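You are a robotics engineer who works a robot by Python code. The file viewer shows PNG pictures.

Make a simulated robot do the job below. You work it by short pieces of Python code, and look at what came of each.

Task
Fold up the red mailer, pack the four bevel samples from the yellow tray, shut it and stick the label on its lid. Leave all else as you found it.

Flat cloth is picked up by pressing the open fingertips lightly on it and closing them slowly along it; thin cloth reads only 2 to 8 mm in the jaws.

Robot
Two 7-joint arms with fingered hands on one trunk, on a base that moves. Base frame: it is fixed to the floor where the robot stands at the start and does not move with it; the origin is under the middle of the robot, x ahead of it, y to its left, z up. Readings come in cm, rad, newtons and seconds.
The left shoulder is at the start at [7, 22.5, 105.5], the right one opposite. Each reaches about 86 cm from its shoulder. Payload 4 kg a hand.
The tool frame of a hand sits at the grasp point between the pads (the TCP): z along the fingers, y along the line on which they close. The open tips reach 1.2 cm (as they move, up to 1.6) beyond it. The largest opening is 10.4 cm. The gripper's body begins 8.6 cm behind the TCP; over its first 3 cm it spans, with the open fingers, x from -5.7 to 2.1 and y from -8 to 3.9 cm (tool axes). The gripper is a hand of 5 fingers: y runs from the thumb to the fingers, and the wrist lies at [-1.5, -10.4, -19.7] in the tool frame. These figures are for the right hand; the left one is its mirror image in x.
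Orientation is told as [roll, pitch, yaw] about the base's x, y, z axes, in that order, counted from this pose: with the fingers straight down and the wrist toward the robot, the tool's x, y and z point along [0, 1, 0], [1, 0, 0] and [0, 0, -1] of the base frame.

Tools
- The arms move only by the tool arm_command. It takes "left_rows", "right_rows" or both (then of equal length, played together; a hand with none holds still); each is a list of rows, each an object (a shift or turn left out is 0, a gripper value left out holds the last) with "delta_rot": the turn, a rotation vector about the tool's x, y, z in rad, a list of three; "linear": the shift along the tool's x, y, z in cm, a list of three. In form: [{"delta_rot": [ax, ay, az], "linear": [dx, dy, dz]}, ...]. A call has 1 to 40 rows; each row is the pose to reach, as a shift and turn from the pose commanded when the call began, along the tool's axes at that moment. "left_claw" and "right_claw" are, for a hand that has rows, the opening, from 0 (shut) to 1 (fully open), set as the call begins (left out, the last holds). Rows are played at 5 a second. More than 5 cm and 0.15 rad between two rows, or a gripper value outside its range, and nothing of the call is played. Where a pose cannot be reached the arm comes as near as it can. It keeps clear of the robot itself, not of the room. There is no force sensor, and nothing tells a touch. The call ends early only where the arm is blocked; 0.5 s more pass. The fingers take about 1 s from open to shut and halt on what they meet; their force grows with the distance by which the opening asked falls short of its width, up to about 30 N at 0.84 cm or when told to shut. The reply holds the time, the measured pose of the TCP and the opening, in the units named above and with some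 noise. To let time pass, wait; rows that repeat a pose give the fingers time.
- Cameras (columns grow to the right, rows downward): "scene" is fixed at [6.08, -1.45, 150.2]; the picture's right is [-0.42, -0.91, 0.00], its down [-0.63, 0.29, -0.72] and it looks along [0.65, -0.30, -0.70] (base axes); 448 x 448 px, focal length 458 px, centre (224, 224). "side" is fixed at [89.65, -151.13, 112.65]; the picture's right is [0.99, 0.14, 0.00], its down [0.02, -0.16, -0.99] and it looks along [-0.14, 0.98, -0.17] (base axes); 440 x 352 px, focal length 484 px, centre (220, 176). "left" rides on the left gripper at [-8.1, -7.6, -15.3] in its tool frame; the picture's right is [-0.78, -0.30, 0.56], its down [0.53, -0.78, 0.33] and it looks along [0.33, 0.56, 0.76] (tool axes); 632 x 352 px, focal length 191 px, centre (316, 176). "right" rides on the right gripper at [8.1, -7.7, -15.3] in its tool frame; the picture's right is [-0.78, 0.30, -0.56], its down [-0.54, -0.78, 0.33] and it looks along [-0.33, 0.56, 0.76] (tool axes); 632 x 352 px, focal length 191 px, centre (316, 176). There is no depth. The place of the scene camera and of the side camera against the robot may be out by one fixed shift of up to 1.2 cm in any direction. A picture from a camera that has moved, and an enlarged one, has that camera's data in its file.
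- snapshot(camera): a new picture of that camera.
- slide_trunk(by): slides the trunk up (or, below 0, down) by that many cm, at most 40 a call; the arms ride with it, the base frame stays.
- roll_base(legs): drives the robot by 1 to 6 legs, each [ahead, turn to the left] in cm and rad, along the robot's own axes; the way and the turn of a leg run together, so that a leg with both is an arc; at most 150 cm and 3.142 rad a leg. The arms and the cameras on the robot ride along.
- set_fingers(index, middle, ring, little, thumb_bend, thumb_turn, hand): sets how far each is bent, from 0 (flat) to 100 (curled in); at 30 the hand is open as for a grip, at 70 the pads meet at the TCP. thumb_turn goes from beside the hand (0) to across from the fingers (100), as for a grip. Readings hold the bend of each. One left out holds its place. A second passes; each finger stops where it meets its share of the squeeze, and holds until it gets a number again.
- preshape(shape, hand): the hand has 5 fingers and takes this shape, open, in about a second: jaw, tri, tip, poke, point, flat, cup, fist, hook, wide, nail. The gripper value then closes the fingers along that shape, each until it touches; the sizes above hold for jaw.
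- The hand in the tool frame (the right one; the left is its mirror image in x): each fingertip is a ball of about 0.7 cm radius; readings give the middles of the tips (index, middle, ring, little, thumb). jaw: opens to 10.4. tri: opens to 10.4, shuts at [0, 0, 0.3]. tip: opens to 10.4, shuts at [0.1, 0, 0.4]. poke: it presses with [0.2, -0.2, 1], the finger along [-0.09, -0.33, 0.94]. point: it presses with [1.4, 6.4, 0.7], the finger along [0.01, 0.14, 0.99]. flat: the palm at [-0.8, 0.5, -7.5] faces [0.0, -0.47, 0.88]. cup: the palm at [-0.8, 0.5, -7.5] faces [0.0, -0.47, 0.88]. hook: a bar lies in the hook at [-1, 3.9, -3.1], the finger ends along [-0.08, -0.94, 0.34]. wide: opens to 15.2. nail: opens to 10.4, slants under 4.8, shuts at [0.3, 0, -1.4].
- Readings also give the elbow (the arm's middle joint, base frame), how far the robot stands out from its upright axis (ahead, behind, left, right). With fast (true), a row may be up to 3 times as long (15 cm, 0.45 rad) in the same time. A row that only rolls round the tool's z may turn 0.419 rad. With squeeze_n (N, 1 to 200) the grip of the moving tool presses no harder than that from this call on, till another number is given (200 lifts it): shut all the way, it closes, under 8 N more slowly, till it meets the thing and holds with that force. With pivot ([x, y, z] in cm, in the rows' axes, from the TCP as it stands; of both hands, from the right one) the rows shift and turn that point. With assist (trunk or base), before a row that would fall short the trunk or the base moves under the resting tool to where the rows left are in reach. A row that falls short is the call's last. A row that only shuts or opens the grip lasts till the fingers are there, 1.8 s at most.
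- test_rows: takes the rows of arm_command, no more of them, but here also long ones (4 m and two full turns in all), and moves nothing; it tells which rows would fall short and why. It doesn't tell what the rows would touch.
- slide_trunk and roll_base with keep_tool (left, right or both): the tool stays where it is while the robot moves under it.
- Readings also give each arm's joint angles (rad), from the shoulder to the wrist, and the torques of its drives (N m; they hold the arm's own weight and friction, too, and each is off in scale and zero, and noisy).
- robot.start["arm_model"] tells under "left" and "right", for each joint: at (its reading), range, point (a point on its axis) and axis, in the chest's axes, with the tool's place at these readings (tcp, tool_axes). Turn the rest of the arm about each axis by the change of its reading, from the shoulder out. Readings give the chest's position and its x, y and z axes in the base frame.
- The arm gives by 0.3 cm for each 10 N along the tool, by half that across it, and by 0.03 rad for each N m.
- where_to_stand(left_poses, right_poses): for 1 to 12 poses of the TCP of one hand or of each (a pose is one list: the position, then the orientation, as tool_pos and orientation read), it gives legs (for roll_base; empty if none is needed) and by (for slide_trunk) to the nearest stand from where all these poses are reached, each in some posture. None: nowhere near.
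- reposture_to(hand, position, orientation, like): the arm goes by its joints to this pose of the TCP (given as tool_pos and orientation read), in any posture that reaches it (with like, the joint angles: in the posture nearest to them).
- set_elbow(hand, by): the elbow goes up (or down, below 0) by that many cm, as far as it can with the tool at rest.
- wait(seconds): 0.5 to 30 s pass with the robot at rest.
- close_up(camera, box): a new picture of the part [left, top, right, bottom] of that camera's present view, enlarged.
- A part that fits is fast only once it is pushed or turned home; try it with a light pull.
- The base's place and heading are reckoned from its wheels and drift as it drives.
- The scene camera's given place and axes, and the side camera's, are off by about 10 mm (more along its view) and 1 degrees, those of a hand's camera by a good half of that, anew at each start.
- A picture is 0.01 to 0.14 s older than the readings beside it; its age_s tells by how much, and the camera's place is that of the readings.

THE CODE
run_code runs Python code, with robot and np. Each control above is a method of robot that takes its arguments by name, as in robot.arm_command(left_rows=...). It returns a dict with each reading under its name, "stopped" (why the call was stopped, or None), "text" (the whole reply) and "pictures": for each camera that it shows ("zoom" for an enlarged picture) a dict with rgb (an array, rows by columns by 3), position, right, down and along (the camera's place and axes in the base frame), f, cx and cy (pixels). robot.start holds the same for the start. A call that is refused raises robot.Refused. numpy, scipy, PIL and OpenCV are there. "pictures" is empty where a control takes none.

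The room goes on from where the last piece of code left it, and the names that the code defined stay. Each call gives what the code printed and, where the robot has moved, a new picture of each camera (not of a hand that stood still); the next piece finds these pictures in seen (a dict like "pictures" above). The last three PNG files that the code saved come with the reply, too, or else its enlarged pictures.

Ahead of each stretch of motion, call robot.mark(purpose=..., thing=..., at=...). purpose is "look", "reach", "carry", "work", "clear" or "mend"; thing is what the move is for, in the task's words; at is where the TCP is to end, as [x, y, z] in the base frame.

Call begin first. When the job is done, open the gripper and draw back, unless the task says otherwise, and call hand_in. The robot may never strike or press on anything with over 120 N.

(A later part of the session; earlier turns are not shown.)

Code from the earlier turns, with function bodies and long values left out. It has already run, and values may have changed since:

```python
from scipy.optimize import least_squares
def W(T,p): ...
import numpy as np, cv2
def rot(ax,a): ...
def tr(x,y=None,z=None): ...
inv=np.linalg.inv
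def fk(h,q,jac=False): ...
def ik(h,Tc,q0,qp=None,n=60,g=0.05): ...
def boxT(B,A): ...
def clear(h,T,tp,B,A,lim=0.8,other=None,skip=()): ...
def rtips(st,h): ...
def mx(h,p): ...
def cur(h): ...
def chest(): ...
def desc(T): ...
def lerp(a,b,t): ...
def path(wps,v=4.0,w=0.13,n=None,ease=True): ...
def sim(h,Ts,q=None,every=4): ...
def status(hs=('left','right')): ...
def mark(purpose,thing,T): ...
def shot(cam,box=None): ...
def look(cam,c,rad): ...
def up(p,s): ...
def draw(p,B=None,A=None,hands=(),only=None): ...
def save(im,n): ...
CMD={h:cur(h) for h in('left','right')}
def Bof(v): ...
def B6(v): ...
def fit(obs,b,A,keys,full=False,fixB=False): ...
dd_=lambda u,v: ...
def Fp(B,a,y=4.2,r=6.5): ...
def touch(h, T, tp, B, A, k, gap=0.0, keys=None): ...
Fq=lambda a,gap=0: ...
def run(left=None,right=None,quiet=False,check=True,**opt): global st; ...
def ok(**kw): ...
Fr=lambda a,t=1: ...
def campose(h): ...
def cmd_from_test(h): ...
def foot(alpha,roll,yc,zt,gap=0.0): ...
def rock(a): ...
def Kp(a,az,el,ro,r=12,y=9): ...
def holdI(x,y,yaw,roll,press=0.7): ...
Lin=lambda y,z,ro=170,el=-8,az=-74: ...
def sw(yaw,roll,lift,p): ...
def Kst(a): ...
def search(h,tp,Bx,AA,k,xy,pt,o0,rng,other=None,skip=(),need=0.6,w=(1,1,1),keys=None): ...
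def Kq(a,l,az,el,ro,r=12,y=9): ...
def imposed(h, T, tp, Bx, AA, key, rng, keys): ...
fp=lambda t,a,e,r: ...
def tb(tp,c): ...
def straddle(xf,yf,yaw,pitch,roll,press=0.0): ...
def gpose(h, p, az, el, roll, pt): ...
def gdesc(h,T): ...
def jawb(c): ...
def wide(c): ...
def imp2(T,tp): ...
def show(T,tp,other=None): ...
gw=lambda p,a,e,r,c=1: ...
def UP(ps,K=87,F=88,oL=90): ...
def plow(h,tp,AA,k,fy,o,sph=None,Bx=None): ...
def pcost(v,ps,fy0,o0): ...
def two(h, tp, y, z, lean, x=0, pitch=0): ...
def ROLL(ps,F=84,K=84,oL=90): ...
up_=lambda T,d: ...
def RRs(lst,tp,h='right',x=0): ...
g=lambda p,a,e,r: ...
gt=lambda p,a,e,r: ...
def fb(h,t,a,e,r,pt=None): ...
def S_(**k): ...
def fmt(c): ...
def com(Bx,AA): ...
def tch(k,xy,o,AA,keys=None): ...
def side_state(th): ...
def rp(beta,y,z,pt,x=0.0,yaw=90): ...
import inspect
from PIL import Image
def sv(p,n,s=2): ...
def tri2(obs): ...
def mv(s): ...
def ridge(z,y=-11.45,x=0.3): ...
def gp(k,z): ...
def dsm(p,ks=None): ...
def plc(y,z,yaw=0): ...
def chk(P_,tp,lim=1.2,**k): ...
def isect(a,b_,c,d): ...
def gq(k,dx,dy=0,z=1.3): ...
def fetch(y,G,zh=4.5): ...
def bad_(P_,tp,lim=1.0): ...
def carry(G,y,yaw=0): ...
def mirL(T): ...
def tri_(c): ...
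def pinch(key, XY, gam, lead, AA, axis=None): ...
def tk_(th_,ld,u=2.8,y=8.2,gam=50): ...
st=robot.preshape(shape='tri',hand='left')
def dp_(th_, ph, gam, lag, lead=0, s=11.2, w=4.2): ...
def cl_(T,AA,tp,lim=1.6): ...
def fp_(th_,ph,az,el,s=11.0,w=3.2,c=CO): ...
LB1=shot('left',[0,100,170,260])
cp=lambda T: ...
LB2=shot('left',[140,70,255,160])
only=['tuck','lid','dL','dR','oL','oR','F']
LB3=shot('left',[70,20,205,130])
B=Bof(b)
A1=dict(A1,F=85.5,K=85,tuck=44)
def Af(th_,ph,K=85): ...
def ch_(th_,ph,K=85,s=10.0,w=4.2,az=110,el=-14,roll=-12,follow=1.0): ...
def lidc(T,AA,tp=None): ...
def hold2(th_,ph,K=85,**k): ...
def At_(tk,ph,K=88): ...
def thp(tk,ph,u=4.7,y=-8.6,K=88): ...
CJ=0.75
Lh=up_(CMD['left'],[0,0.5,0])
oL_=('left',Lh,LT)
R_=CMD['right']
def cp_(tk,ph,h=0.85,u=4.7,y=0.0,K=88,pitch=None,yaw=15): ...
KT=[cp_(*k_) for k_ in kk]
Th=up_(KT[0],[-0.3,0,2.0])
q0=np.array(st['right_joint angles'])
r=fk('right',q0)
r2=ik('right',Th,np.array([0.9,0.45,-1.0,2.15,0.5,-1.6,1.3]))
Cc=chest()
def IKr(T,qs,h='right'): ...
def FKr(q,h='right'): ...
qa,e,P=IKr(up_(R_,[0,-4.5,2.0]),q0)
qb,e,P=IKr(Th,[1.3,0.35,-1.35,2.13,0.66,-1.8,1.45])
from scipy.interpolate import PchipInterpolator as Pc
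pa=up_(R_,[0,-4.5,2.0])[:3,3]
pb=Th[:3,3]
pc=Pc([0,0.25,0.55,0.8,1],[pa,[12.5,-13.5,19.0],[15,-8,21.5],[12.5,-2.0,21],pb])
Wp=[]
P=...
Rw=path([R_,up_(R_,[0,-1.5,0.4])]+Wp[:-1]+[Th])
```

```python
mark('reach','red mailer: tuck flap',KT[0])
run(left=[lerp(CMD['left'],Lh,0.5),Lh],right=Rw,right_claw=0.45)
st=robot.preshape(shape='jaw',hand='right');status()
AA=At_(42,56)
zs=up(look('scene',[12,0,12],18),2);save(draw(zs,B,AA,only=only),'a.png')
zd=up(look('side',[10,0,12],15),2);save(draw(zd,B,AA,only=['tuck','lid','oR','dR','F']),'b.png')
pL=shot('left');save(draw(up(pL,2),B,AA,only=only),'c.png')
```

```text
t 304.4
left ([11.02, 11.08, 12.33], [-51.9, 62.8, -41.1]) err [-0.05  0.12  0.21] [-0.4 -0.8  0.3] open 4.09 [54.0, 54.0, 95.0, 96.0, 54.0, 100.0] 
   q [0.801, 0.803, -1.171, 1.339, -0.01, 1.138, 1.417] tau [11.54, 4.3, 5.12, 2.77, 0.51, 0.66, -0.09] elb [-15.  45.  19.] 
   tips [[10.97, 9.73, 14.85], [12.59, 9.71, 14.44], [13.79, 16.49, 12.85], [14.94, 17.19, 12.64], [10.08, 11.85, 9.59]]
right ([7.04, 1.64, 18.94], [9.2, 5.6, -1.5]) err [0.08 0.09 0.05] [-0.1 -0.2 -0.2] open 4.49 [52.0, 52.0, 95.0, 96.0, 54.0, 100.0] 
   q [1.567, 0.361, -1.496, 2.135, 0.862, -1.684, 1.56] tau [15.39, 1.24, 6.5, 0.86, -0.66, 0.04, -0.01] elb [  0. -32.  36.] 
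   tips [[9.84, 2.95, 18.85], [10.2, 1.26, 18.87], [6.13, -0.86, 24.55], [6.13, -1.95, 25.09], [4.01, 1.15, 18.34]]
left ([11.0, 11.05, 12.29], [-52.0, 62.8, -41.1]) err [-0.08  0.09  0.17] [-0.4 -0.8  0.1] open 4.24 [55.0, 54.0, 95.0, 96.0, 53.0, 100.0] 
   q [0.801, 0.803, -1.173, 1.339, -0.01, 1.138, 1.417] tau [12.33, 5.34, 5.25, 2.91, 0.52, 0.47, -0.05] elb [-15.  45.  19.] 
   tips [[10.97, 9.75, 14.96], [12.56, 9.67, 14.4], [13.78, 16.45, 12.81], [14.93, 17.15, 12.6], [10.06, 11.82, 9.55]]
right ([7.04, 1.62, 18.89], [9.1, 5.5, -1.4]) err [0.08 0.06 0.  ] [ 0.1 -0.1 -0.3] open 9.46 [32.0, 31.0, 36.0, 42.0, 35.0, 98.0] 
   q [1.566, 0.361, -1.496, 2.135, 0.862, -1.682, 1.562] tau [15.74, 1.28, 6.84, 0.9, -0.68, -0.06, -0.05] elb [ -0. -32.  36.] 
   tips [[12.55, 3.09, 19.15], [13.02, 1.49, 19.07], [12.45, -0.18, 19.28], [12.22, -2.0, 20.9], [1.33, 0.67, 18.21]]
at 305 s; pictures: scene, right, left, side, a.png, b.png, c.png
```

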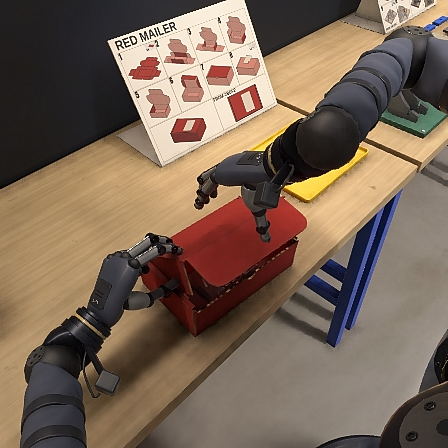

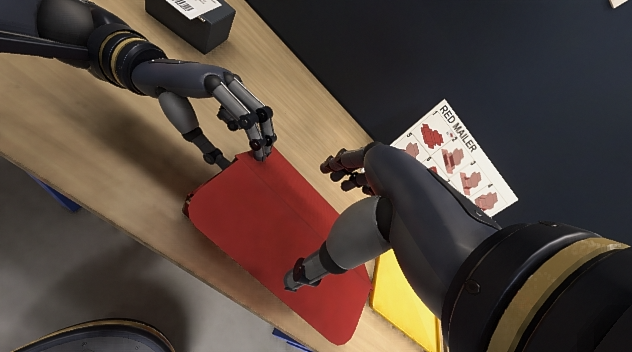

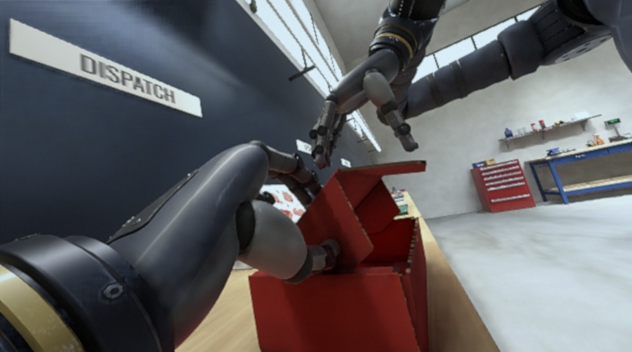

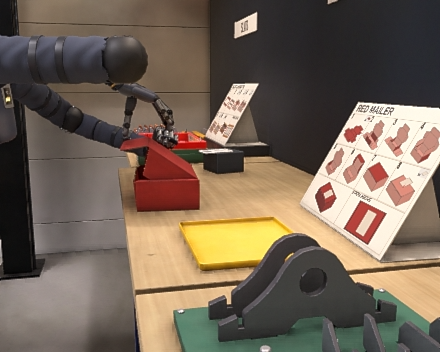

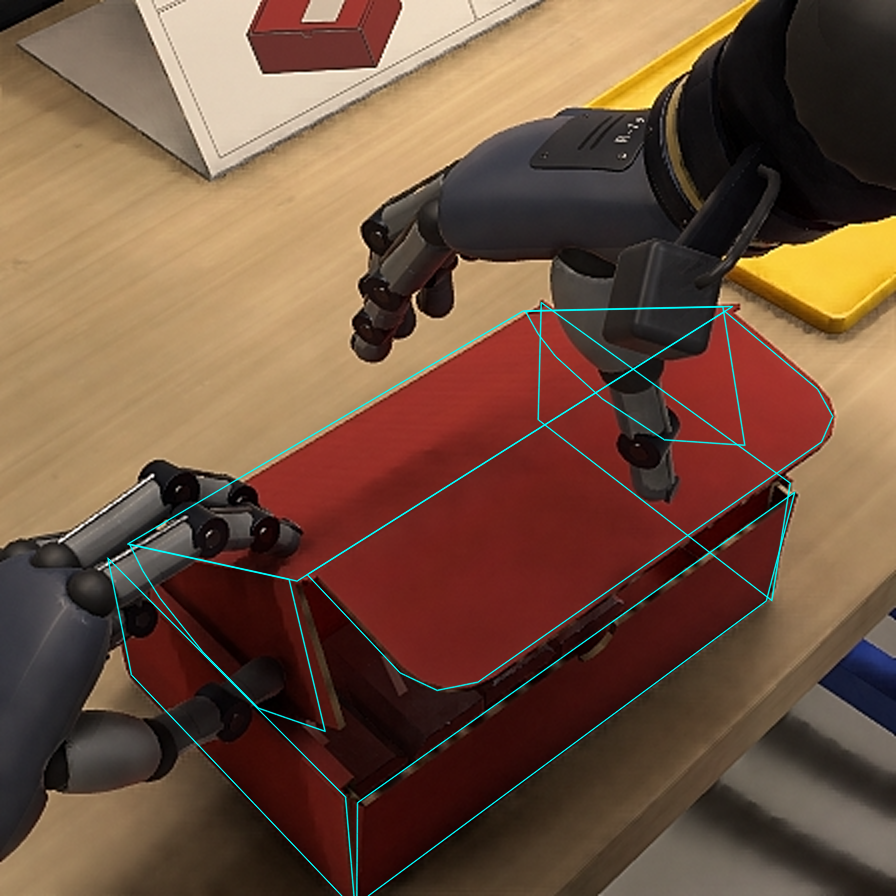

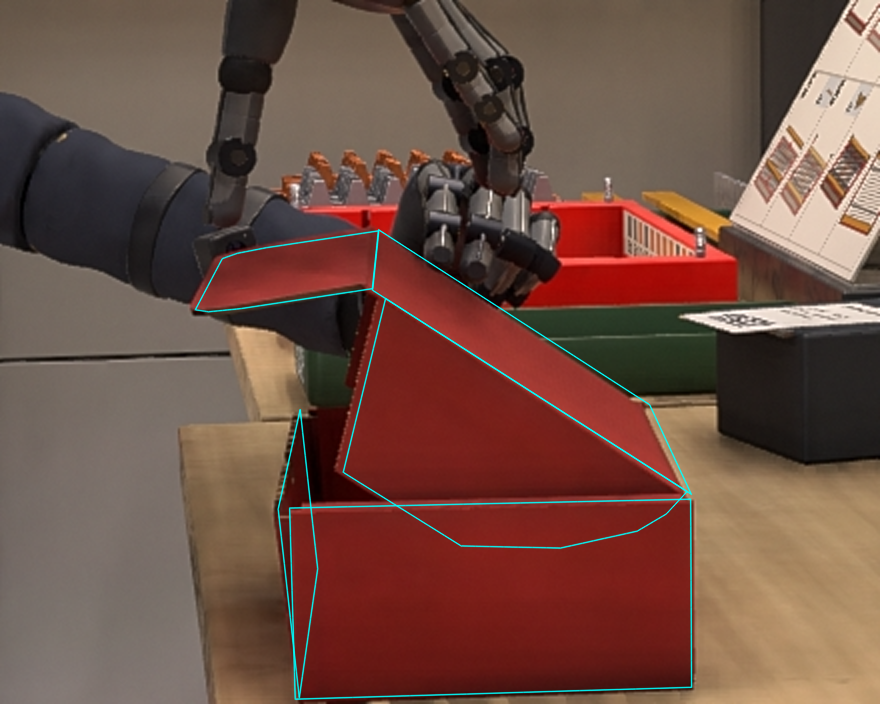

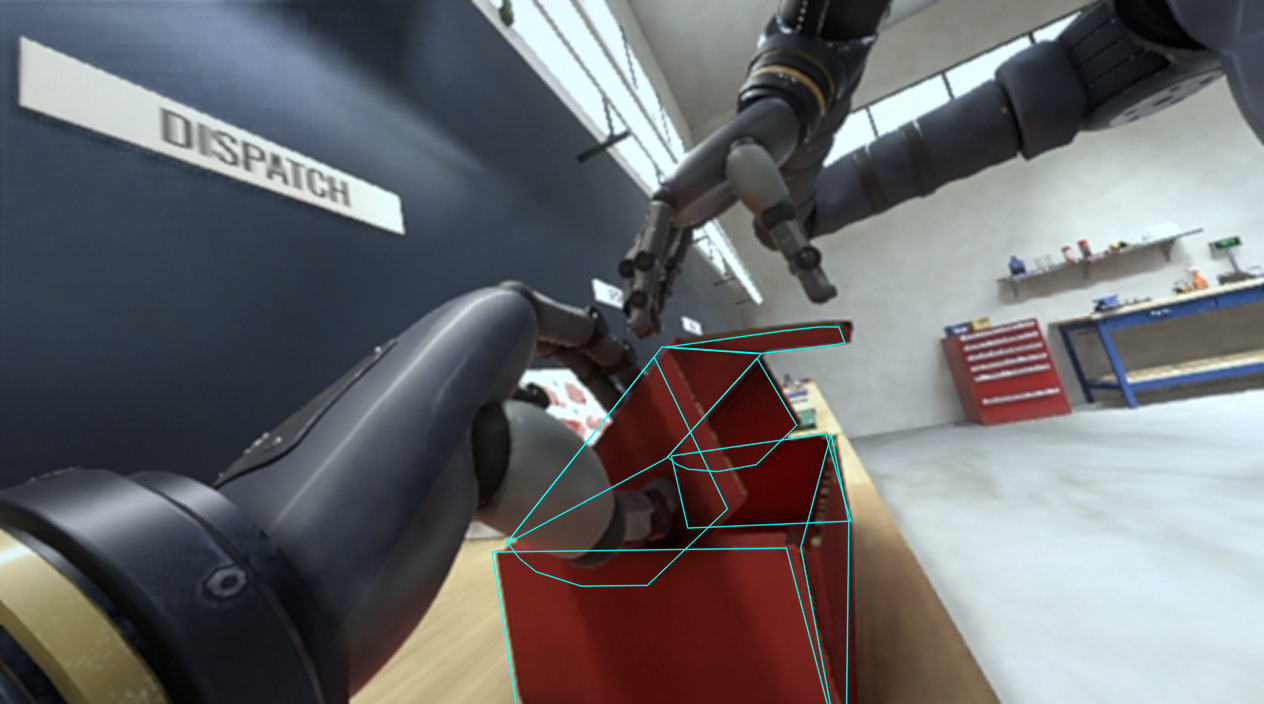

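```python
Rw=[lerp(Th,KT[0],0.5)]+path([lerp(Th,KT[0],0.5)]+KT[:5],v=1.5)
print(len(Rw))
mark('work','red mailer: turn the tuck flap in',Rw[-1])
run(right=Rw,right_claw=CJ,squeeze_n=200)
AA=At_(104,59)
zs=up(look('scene',[10,0,10],16),2);save(draw(zs,B,AA,only=only),'a.png')
zd=up(look('side',[9,0,10],12),2);save(draw(zd,B,AA,only=['tuck','lid','oR','dR','F']),'b.png')
pL=shot('left',[240,120,480,352]);save(draw(up(pL,2),B,AA,only=only),'c.png')
```

```text
7
t 307.3
right ([9.24, 1.41, 12.21], [9.4, 8.8, -2.2]) err [-0.16  0.1   0.11] [ 0.1 -0.1 -0. ] open 7.81 [40.0, 40.0, 40.0, 40.0, 40.0, 99.0] 
   q [1.461, 0.377, -1.649, 2.089, 0.625, -1.571, 1.588] tau [15.49, 1.42, 6.4, 0.86, -1.06, 0.1, -0.03] elb [ -0. -32.  32.] 
   tips [[13.75, 2.67, 12.5], [13.95, 1.08, 12.56], [14.25, -0.47, 13.05], [14.35, -1.91, 14.59], [4.49, 0.53, 11.28]]
at 307 s; pictures: scene, right, side, a.png, b.png, c.png
```

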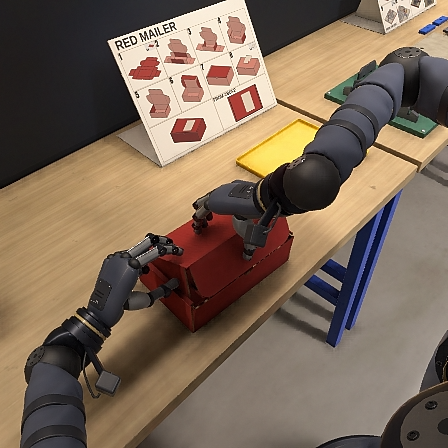

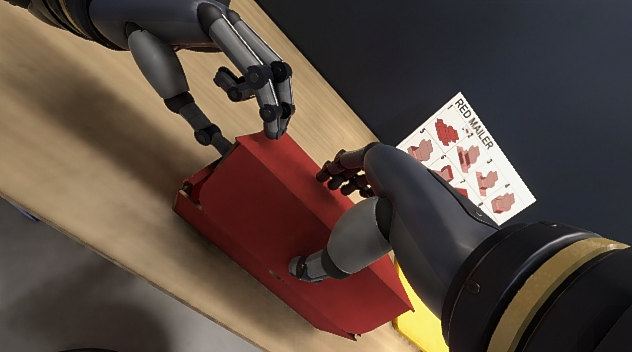

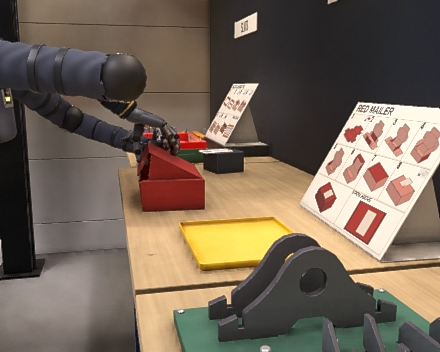

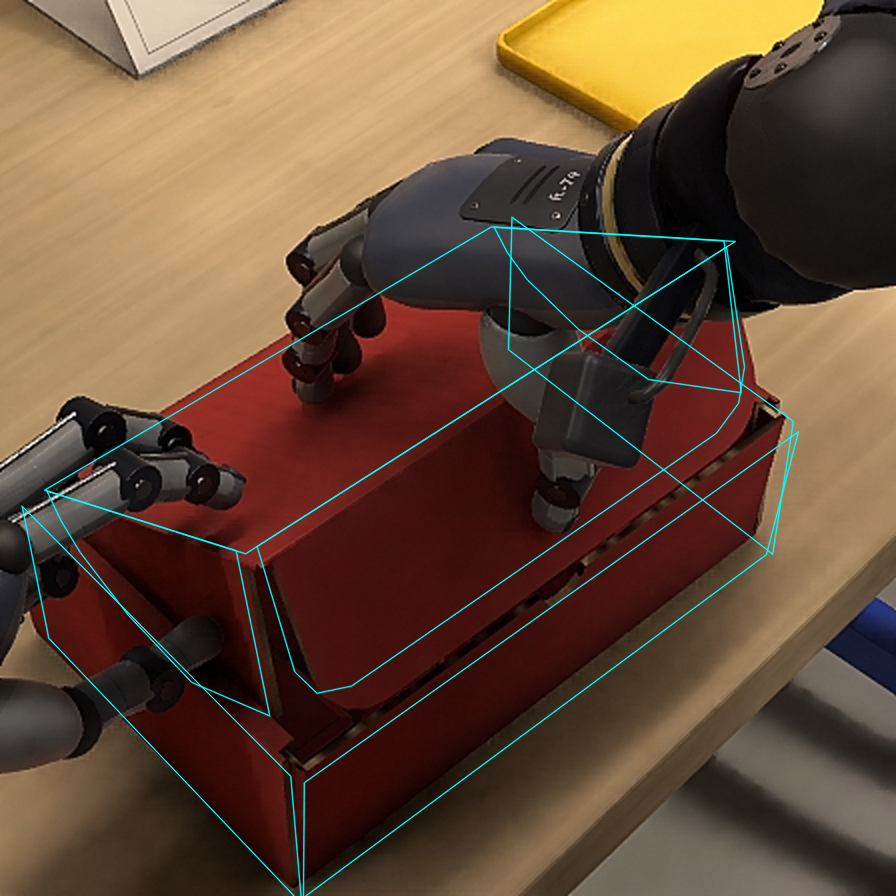

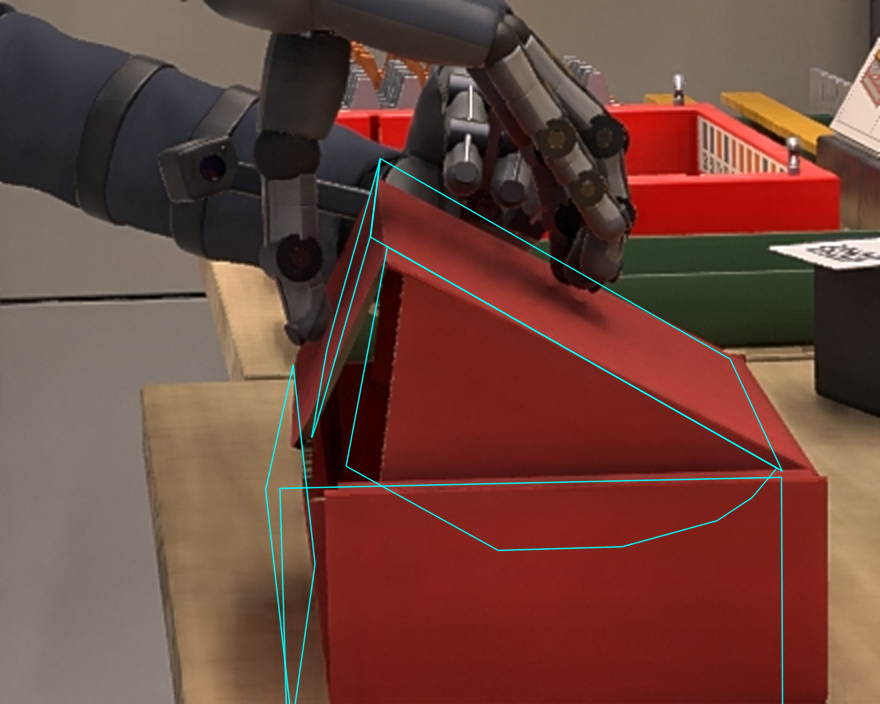

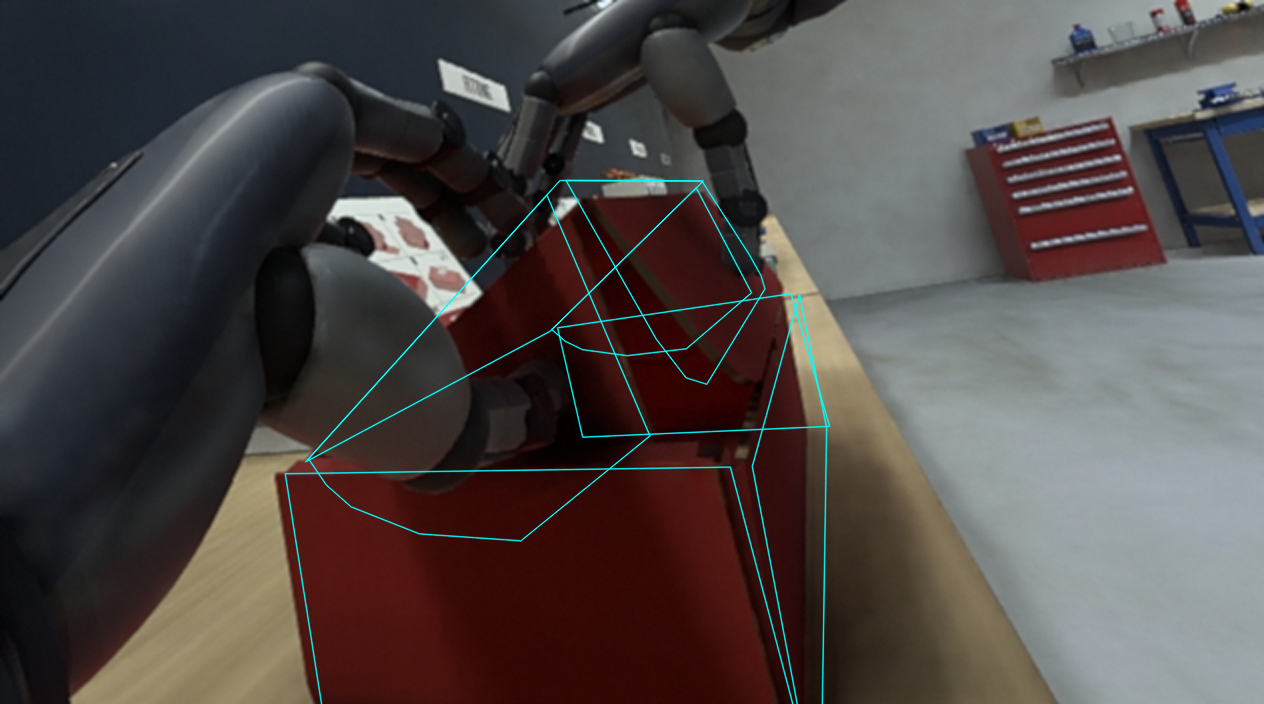

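```python
zL=up(shot('left',[330,170,450,300]),2);zD=up(look('side',[6,-4,10],7),2);zS=up(look('scene',[6,6,9],9),2)
save(zL['rgb'],'a.png');save(zD['rgb'],'b.png');save(zS['rgb'],'c.png')
```

```text
at 307 s; pictures: a.png, b.png, c.png
```

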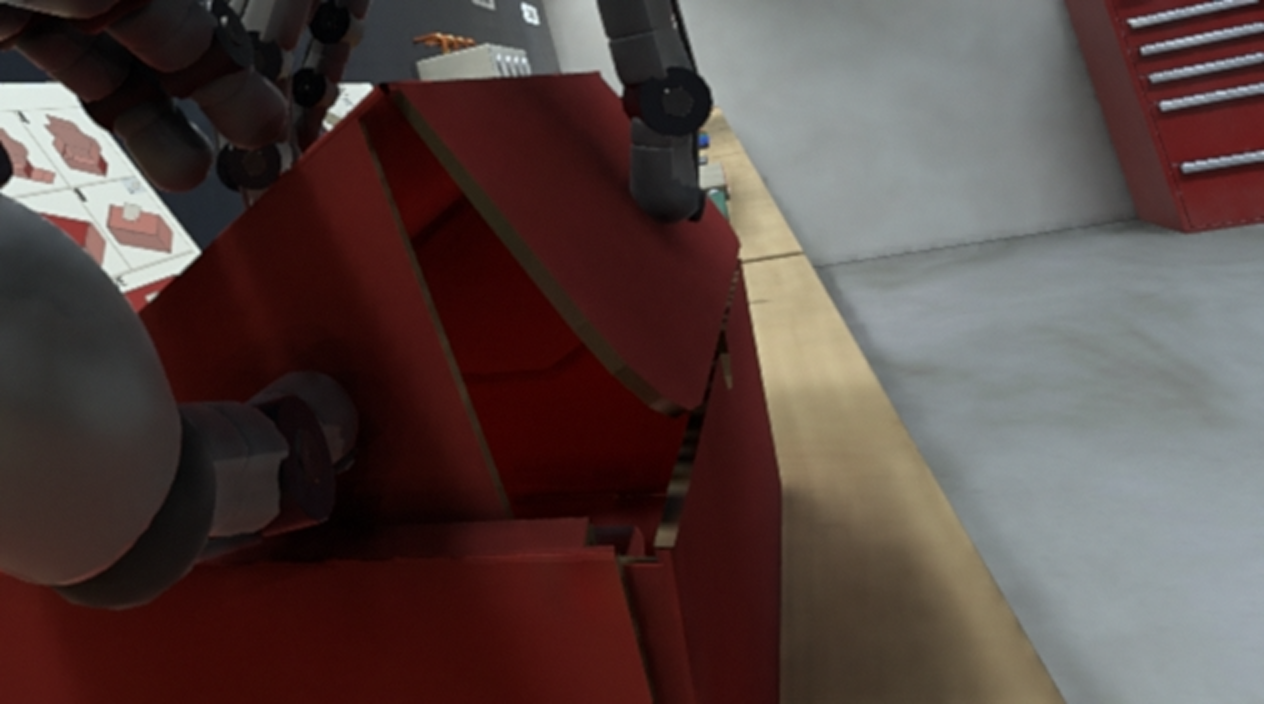

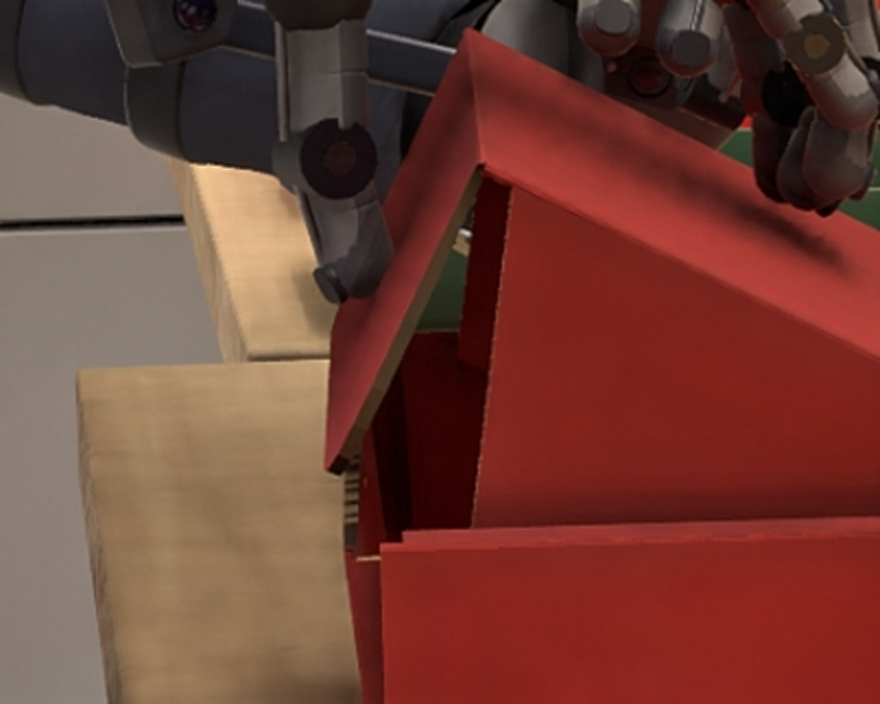

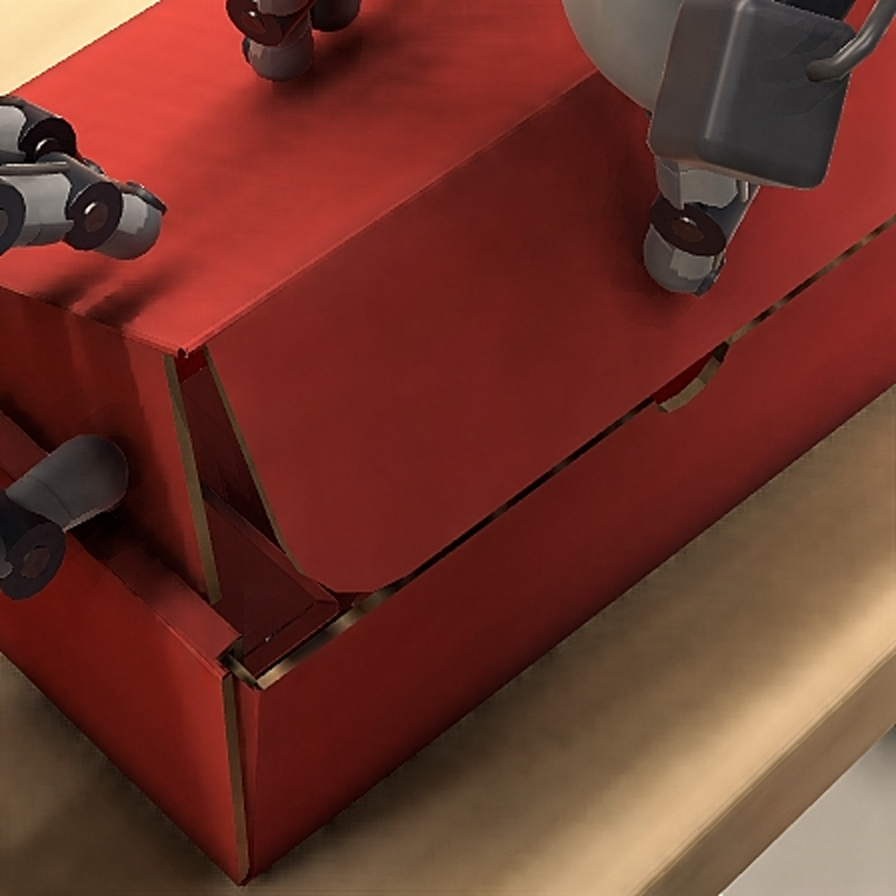

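```python
obs=[(zL,'lid',(30.2,11),(385,87)),(zL,'lid',(30.2,-11),(598,74)),(zL,'tuck',(37.2,8.7),(688,412)),(zL,'F',(-15.25,11.85),(665,547)),(zL,'oL',(-7.8,19.7),(620,556)),
(zD,'lid',(30.2,-11),(484,168)),(zD,'lid',(30.2,11),(470,33)),(zD,'tuck',(37.2,-8.7),(335,470)),(zD,'oR',(-7.8,-19.7),(382,548)),(zD,'F',(-15.25,-11.85),(350,552)),
(zS,'lid',(30.2,11),(183,352)),(zS,'tuck',(37.2,8.7),(375,590)),(zS,'F',(-15.25,11.85),(257,684)),(zS,'base',(-7.7,12.1),(244,882)),(zS,'oL',(-7.8,19.7),(226,672)),
(zd,'oR',(7.8,-19.7),(828,478)),(zs,'base',(-7.7,-12.1),(760,530))]
bb,AA=fit(obs,[12.7,0,-3.5],At_(90,62),['F','K','lid','tuck'])
Ts=boxT(np.eye(4),AA);print(W(Ts['tuck'],[[37.2,0,0],[30.2,0,0]]).round(2),W(Ts['F'],[-15.25,0,0]).round(2),W(Ts['K'],[15.3,0,0]).round(2))
Bn=Bof(bb[:3])
RT=rtips(st,'right');LT=rtips(st,'left')
print('R',W(inv(Bn)@cur('right'),RT).round(2).tolist(),W(inv(Bn@Ts['tuck'])@cur('right'),RT[4]).round(2),W(inv(Bn@Ts['lid'])@cur('right'),RT[:3]).round(2).tolist())
print('L',W(inv(Bn)@cur('left'),mx('left',LT)).round(2).tolist())
print(fmt(clear('left',cur('left'),LT,Bn,dict(AA,dL=92),2.5)))
```

```text
b [12.86 -0.41 -4.13  0.    0.    0.  ] {'F': 84.3, 'K': 91.8, 'lid': 60.3, 'eFL': 90.0, 'eKL': 90.0, 'oL': 90.0, 'sL': 88.0, 'iL': 92.0, 'eKR': 90.0, 'eFR': 90.0, 'oR': 90.0, 'sR': 88.0, 'iR': 92.0, 'tuck': 91.8, 'dL': 87.5, 'dR': 87.5} res mm [-3.1, 0.5, -2.6, 0.2, -1.0, 1.3, -3.0, 0.5, -3.5, -0.6, -0.5, -0.9, -0.8, -1.2, -1.9, 1.0, -0.2, -1.0, -0.3, -1.1, 0.5, 0.3, 4.1, -0.5, 0.7, 0.8, 0.5, 0.8, 1.3, 0.1, -0.9, -0.6, -3.1, -0.9]
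[[-8.84  0.    8.43]
 [-5.76  0.   14.72]] [-8.4   0.    7.66] [7.41 0.   7.75]
R [[0.66, 3.14, 12.5], [0.98, 1.56, 12.56], [1.39, 0.04, 13.05], [1.59, -1.39, 14.59], [-8.42, 0.34, 11.28]] [34.46  0.34 -0.87] [[23.49, 3.14, -1.05], [23.23, 1.56, -1.24], [23.11, 0.04, -1.87]]
L [[-2.82, 9.83, 14.73], [-1.11, 10.0, 14.34], [-0.39, 16.85, 12.74], [0.71, 17.63, 12.54], [-3.61, 11.97, 9.64]]
{'lid': ('index2', 0.57), 'tuck': ('index2', 2.12), 'eFL': ('thumb2', 1.17), 'dL': ('thumb2', 0.19), 'oL': ('thumb2', 0.97), 'sL': ('thumb2', 0.97), 'iL': ('thumb2', 1.03)}
at 307 s; pictures: none, as the robot has not moved
```

```python
b=list(bb[:3]);B=Bof(b);A1=dict(A1,F=84.3)
Lp=up_(CMD['left'],[0,-0.45,-0.75])
R1=up_(CMD['right'],[1.05,0,-0.2])
mark('work','red mailer: turn the tuck flap in',R1)
run(left=[CMD['left'],lerp(CMD['left'],Lp,0.5),Lp],right=[CMD['right']]*4+[lerp(CMD['right'],R1,s) for s in (0.4,0.8,1)],left_claw=0.6)
LT=rtips(st,'left');print('L',W(inv(B)@cur('left'),mx('left',LT)).round(2).tolist())
zL=up(shot('left',[300,150,450,320]),2);zD=up(look('side',[9,-4,9],11),2);zS=up(look('scene',[7,6,9],9),2)
AA=At_(103,61,90)
save(draw(zL,B,AA,only=['tuck','F','oL']),'a.png');save(draw(zD,B,AA,only=['tuck','F','oR']),'b.png');save(zS['rgb'],'c.png')
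```

```text
t 309.8
left ([10.84, 10.71, 11.86], [-52.3, 62.9, -40.7]) err [-0.2   0.2   0.49] [-0.4 -1.1  0.2] open 6.08 [46.0, 46.0, 95.0, 96.0, 46.0, 100.0] 
   q [0.794, 0.791, -1.175, 1.323, -0.014, 1.145, 1.407] tau [9.56, 5.02, 3.52, 2.27, -0.29, -0.16, -0.24] elb [-15.  45.  19.] 
   tips [[11.01, 8.91, 15.33], [12.68, 8.93, 14.81], [13.61, 16.11, 12.39], [14.76, 16.82, 12.19], [9.81, 11.73, 8.52]]
right ([10.12, 1.12, 12.0], [9.7, 8.8, -2.3]) err [-0.34 -0.12  0.1 ] [ 0.1 -0.   0.2] open 7.75 [40.0, 40.0, 40.0, 40.0, 41.0, 98.0] 
   q [1.457, 0.384, -1.649, 2.061, 0.621, -1.541, 1.566] tau [16.73, 1.48, 7.2, 0.46, -1.41, 0.1, 0.08] elb [ -0. -33.  32.] 
   tips [[14.62, 2.4, 12.29], [14.83, 0.8, 12.34], [15.13, -0.74, 12.84], [15.24, -2.18, 14.38], [5.54, 0.42, 10.98]]
L [[-2.52, 9.17, 15.33], [-0.85, 9.31, 14.81], [-0.44, 16.54, 12.39], [0.66, 17.33, 12.19], [-3.92, 11.89, 8.52]]
at 310 s; pictures: scene, right, left, side, a.png, b.png, c.png
```

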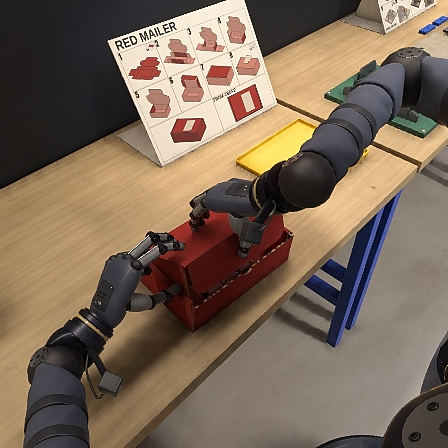

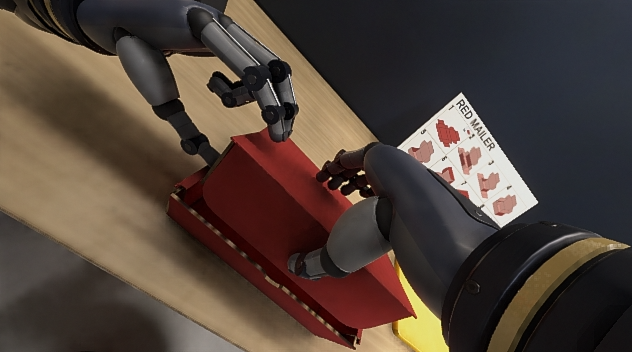

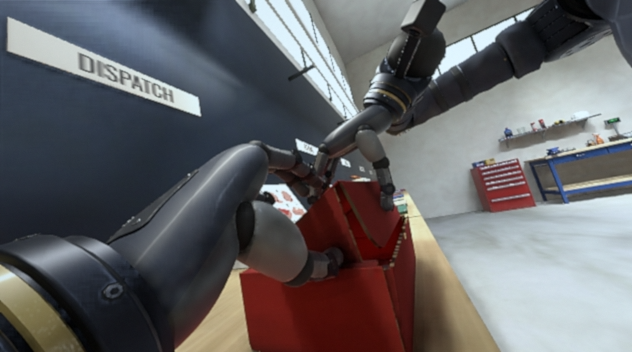

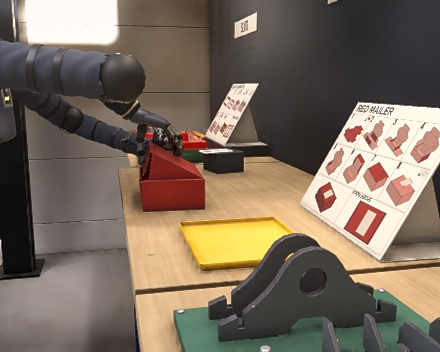

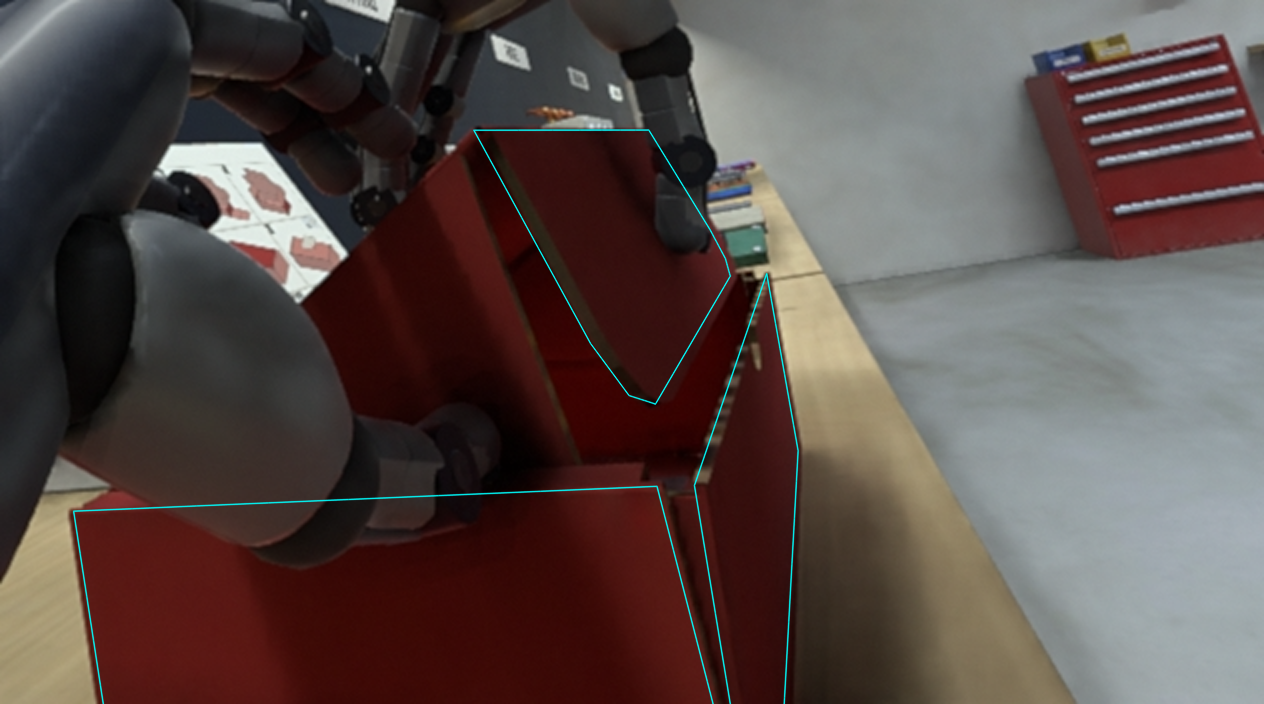

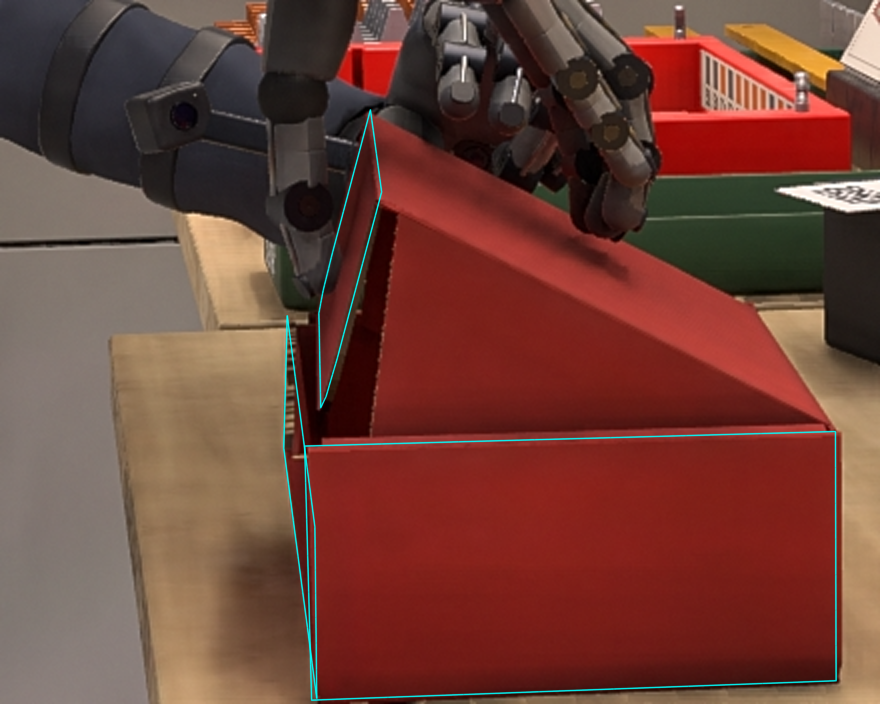

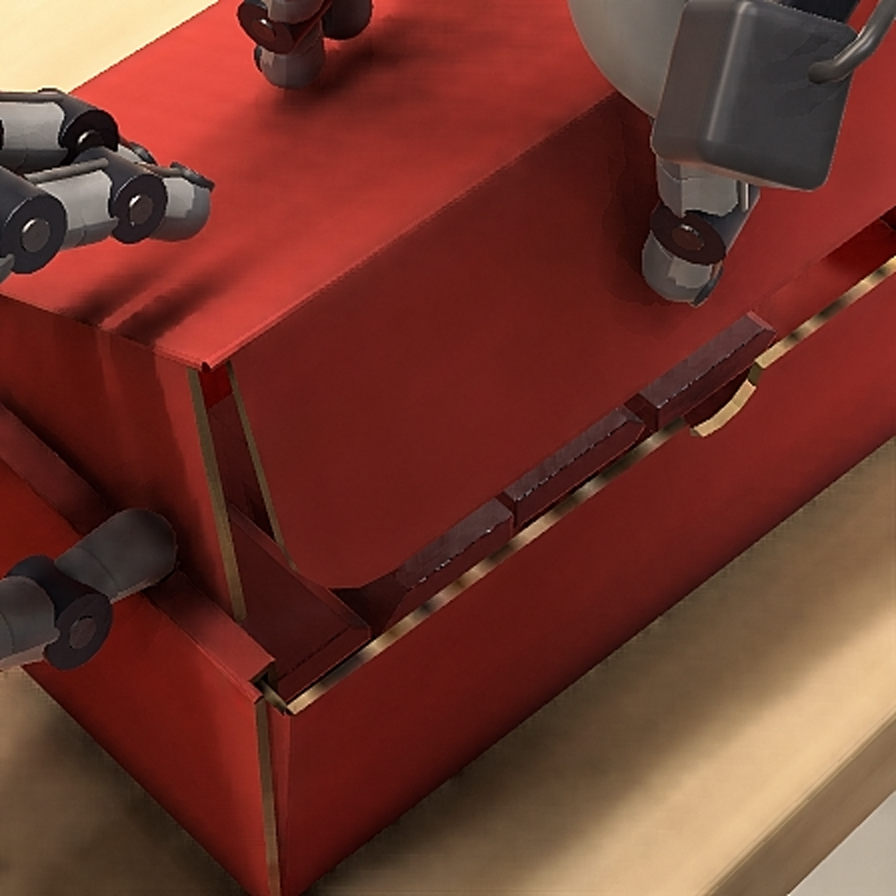

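```python
Hg=lambda a:B@tr([7.65,0,7.75])@rot('y',-a)@tr([-7.65,0,-7.75])@inv(B)
R1=CMD['right'];Rw=[Hg(a)@R1 for a in (2.5,5.5,8.3)]
mark('work','red mailer: shut the lid, tuck flap inside the front wall',Rw[-1])
run(right=Rw)
RT=rtips(st,'right');print('R',W(inv(B)@cur('right'),RT).round(2).tolist())
zL=up(shot('left',[300,150,450,320]),2);zD=up(look('side',[9,-4,9],11),2)
AA=At_(102,69.5,90)
save(draw(zL,B,AA,only=['tuck','F','oL']),'a.png');save(draw(zD,B,AA,only=['tuck','F','oR']),'b.png')
im=np.vstack([np.hstack([LB1['rgb'],LB2['rgb']]),np.hstack([LB3['rgb'],LB3['rgb']*0])]);Image.fromarray(im.astype('uint8')).save('c.png')
```

```text
t 310.9
right ([9.66, 1.38, 10.7], [10.1, 16.9, -4.3]) err [-0.3   0.1   0.31] [ 0.1 -0.1  0.2] open 7.71 [40.0, 40.0, 40.0, 40.0, 41.0, 98.0] 
   q [1.419, 0.358, -1.742, 2.112, 0.4, -1.607, 1.651] tau [15.24, 1.18, 6.48, 0.72, -1.22, -0.24, 0.02] elb [ -0. -32.  30.] 
   tips [[14.07, 2.66, 11.63], [14.27, 1.07, 11.73], [14.49, -0.47, 12.27], [14.37, -1.9, 13.83], [5.4, 0.61, 9.14]]
R [[0.99, 3.15, 11.63], [1.3, 1.58, 11.73], [1.63, 0.06, 12.27], [1.62, -1.37, 13.83], [-7.52, 0.48, 9.14]]
at 311 s; pictures: scene, right, left, side, a.png, b.png, c.png
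```

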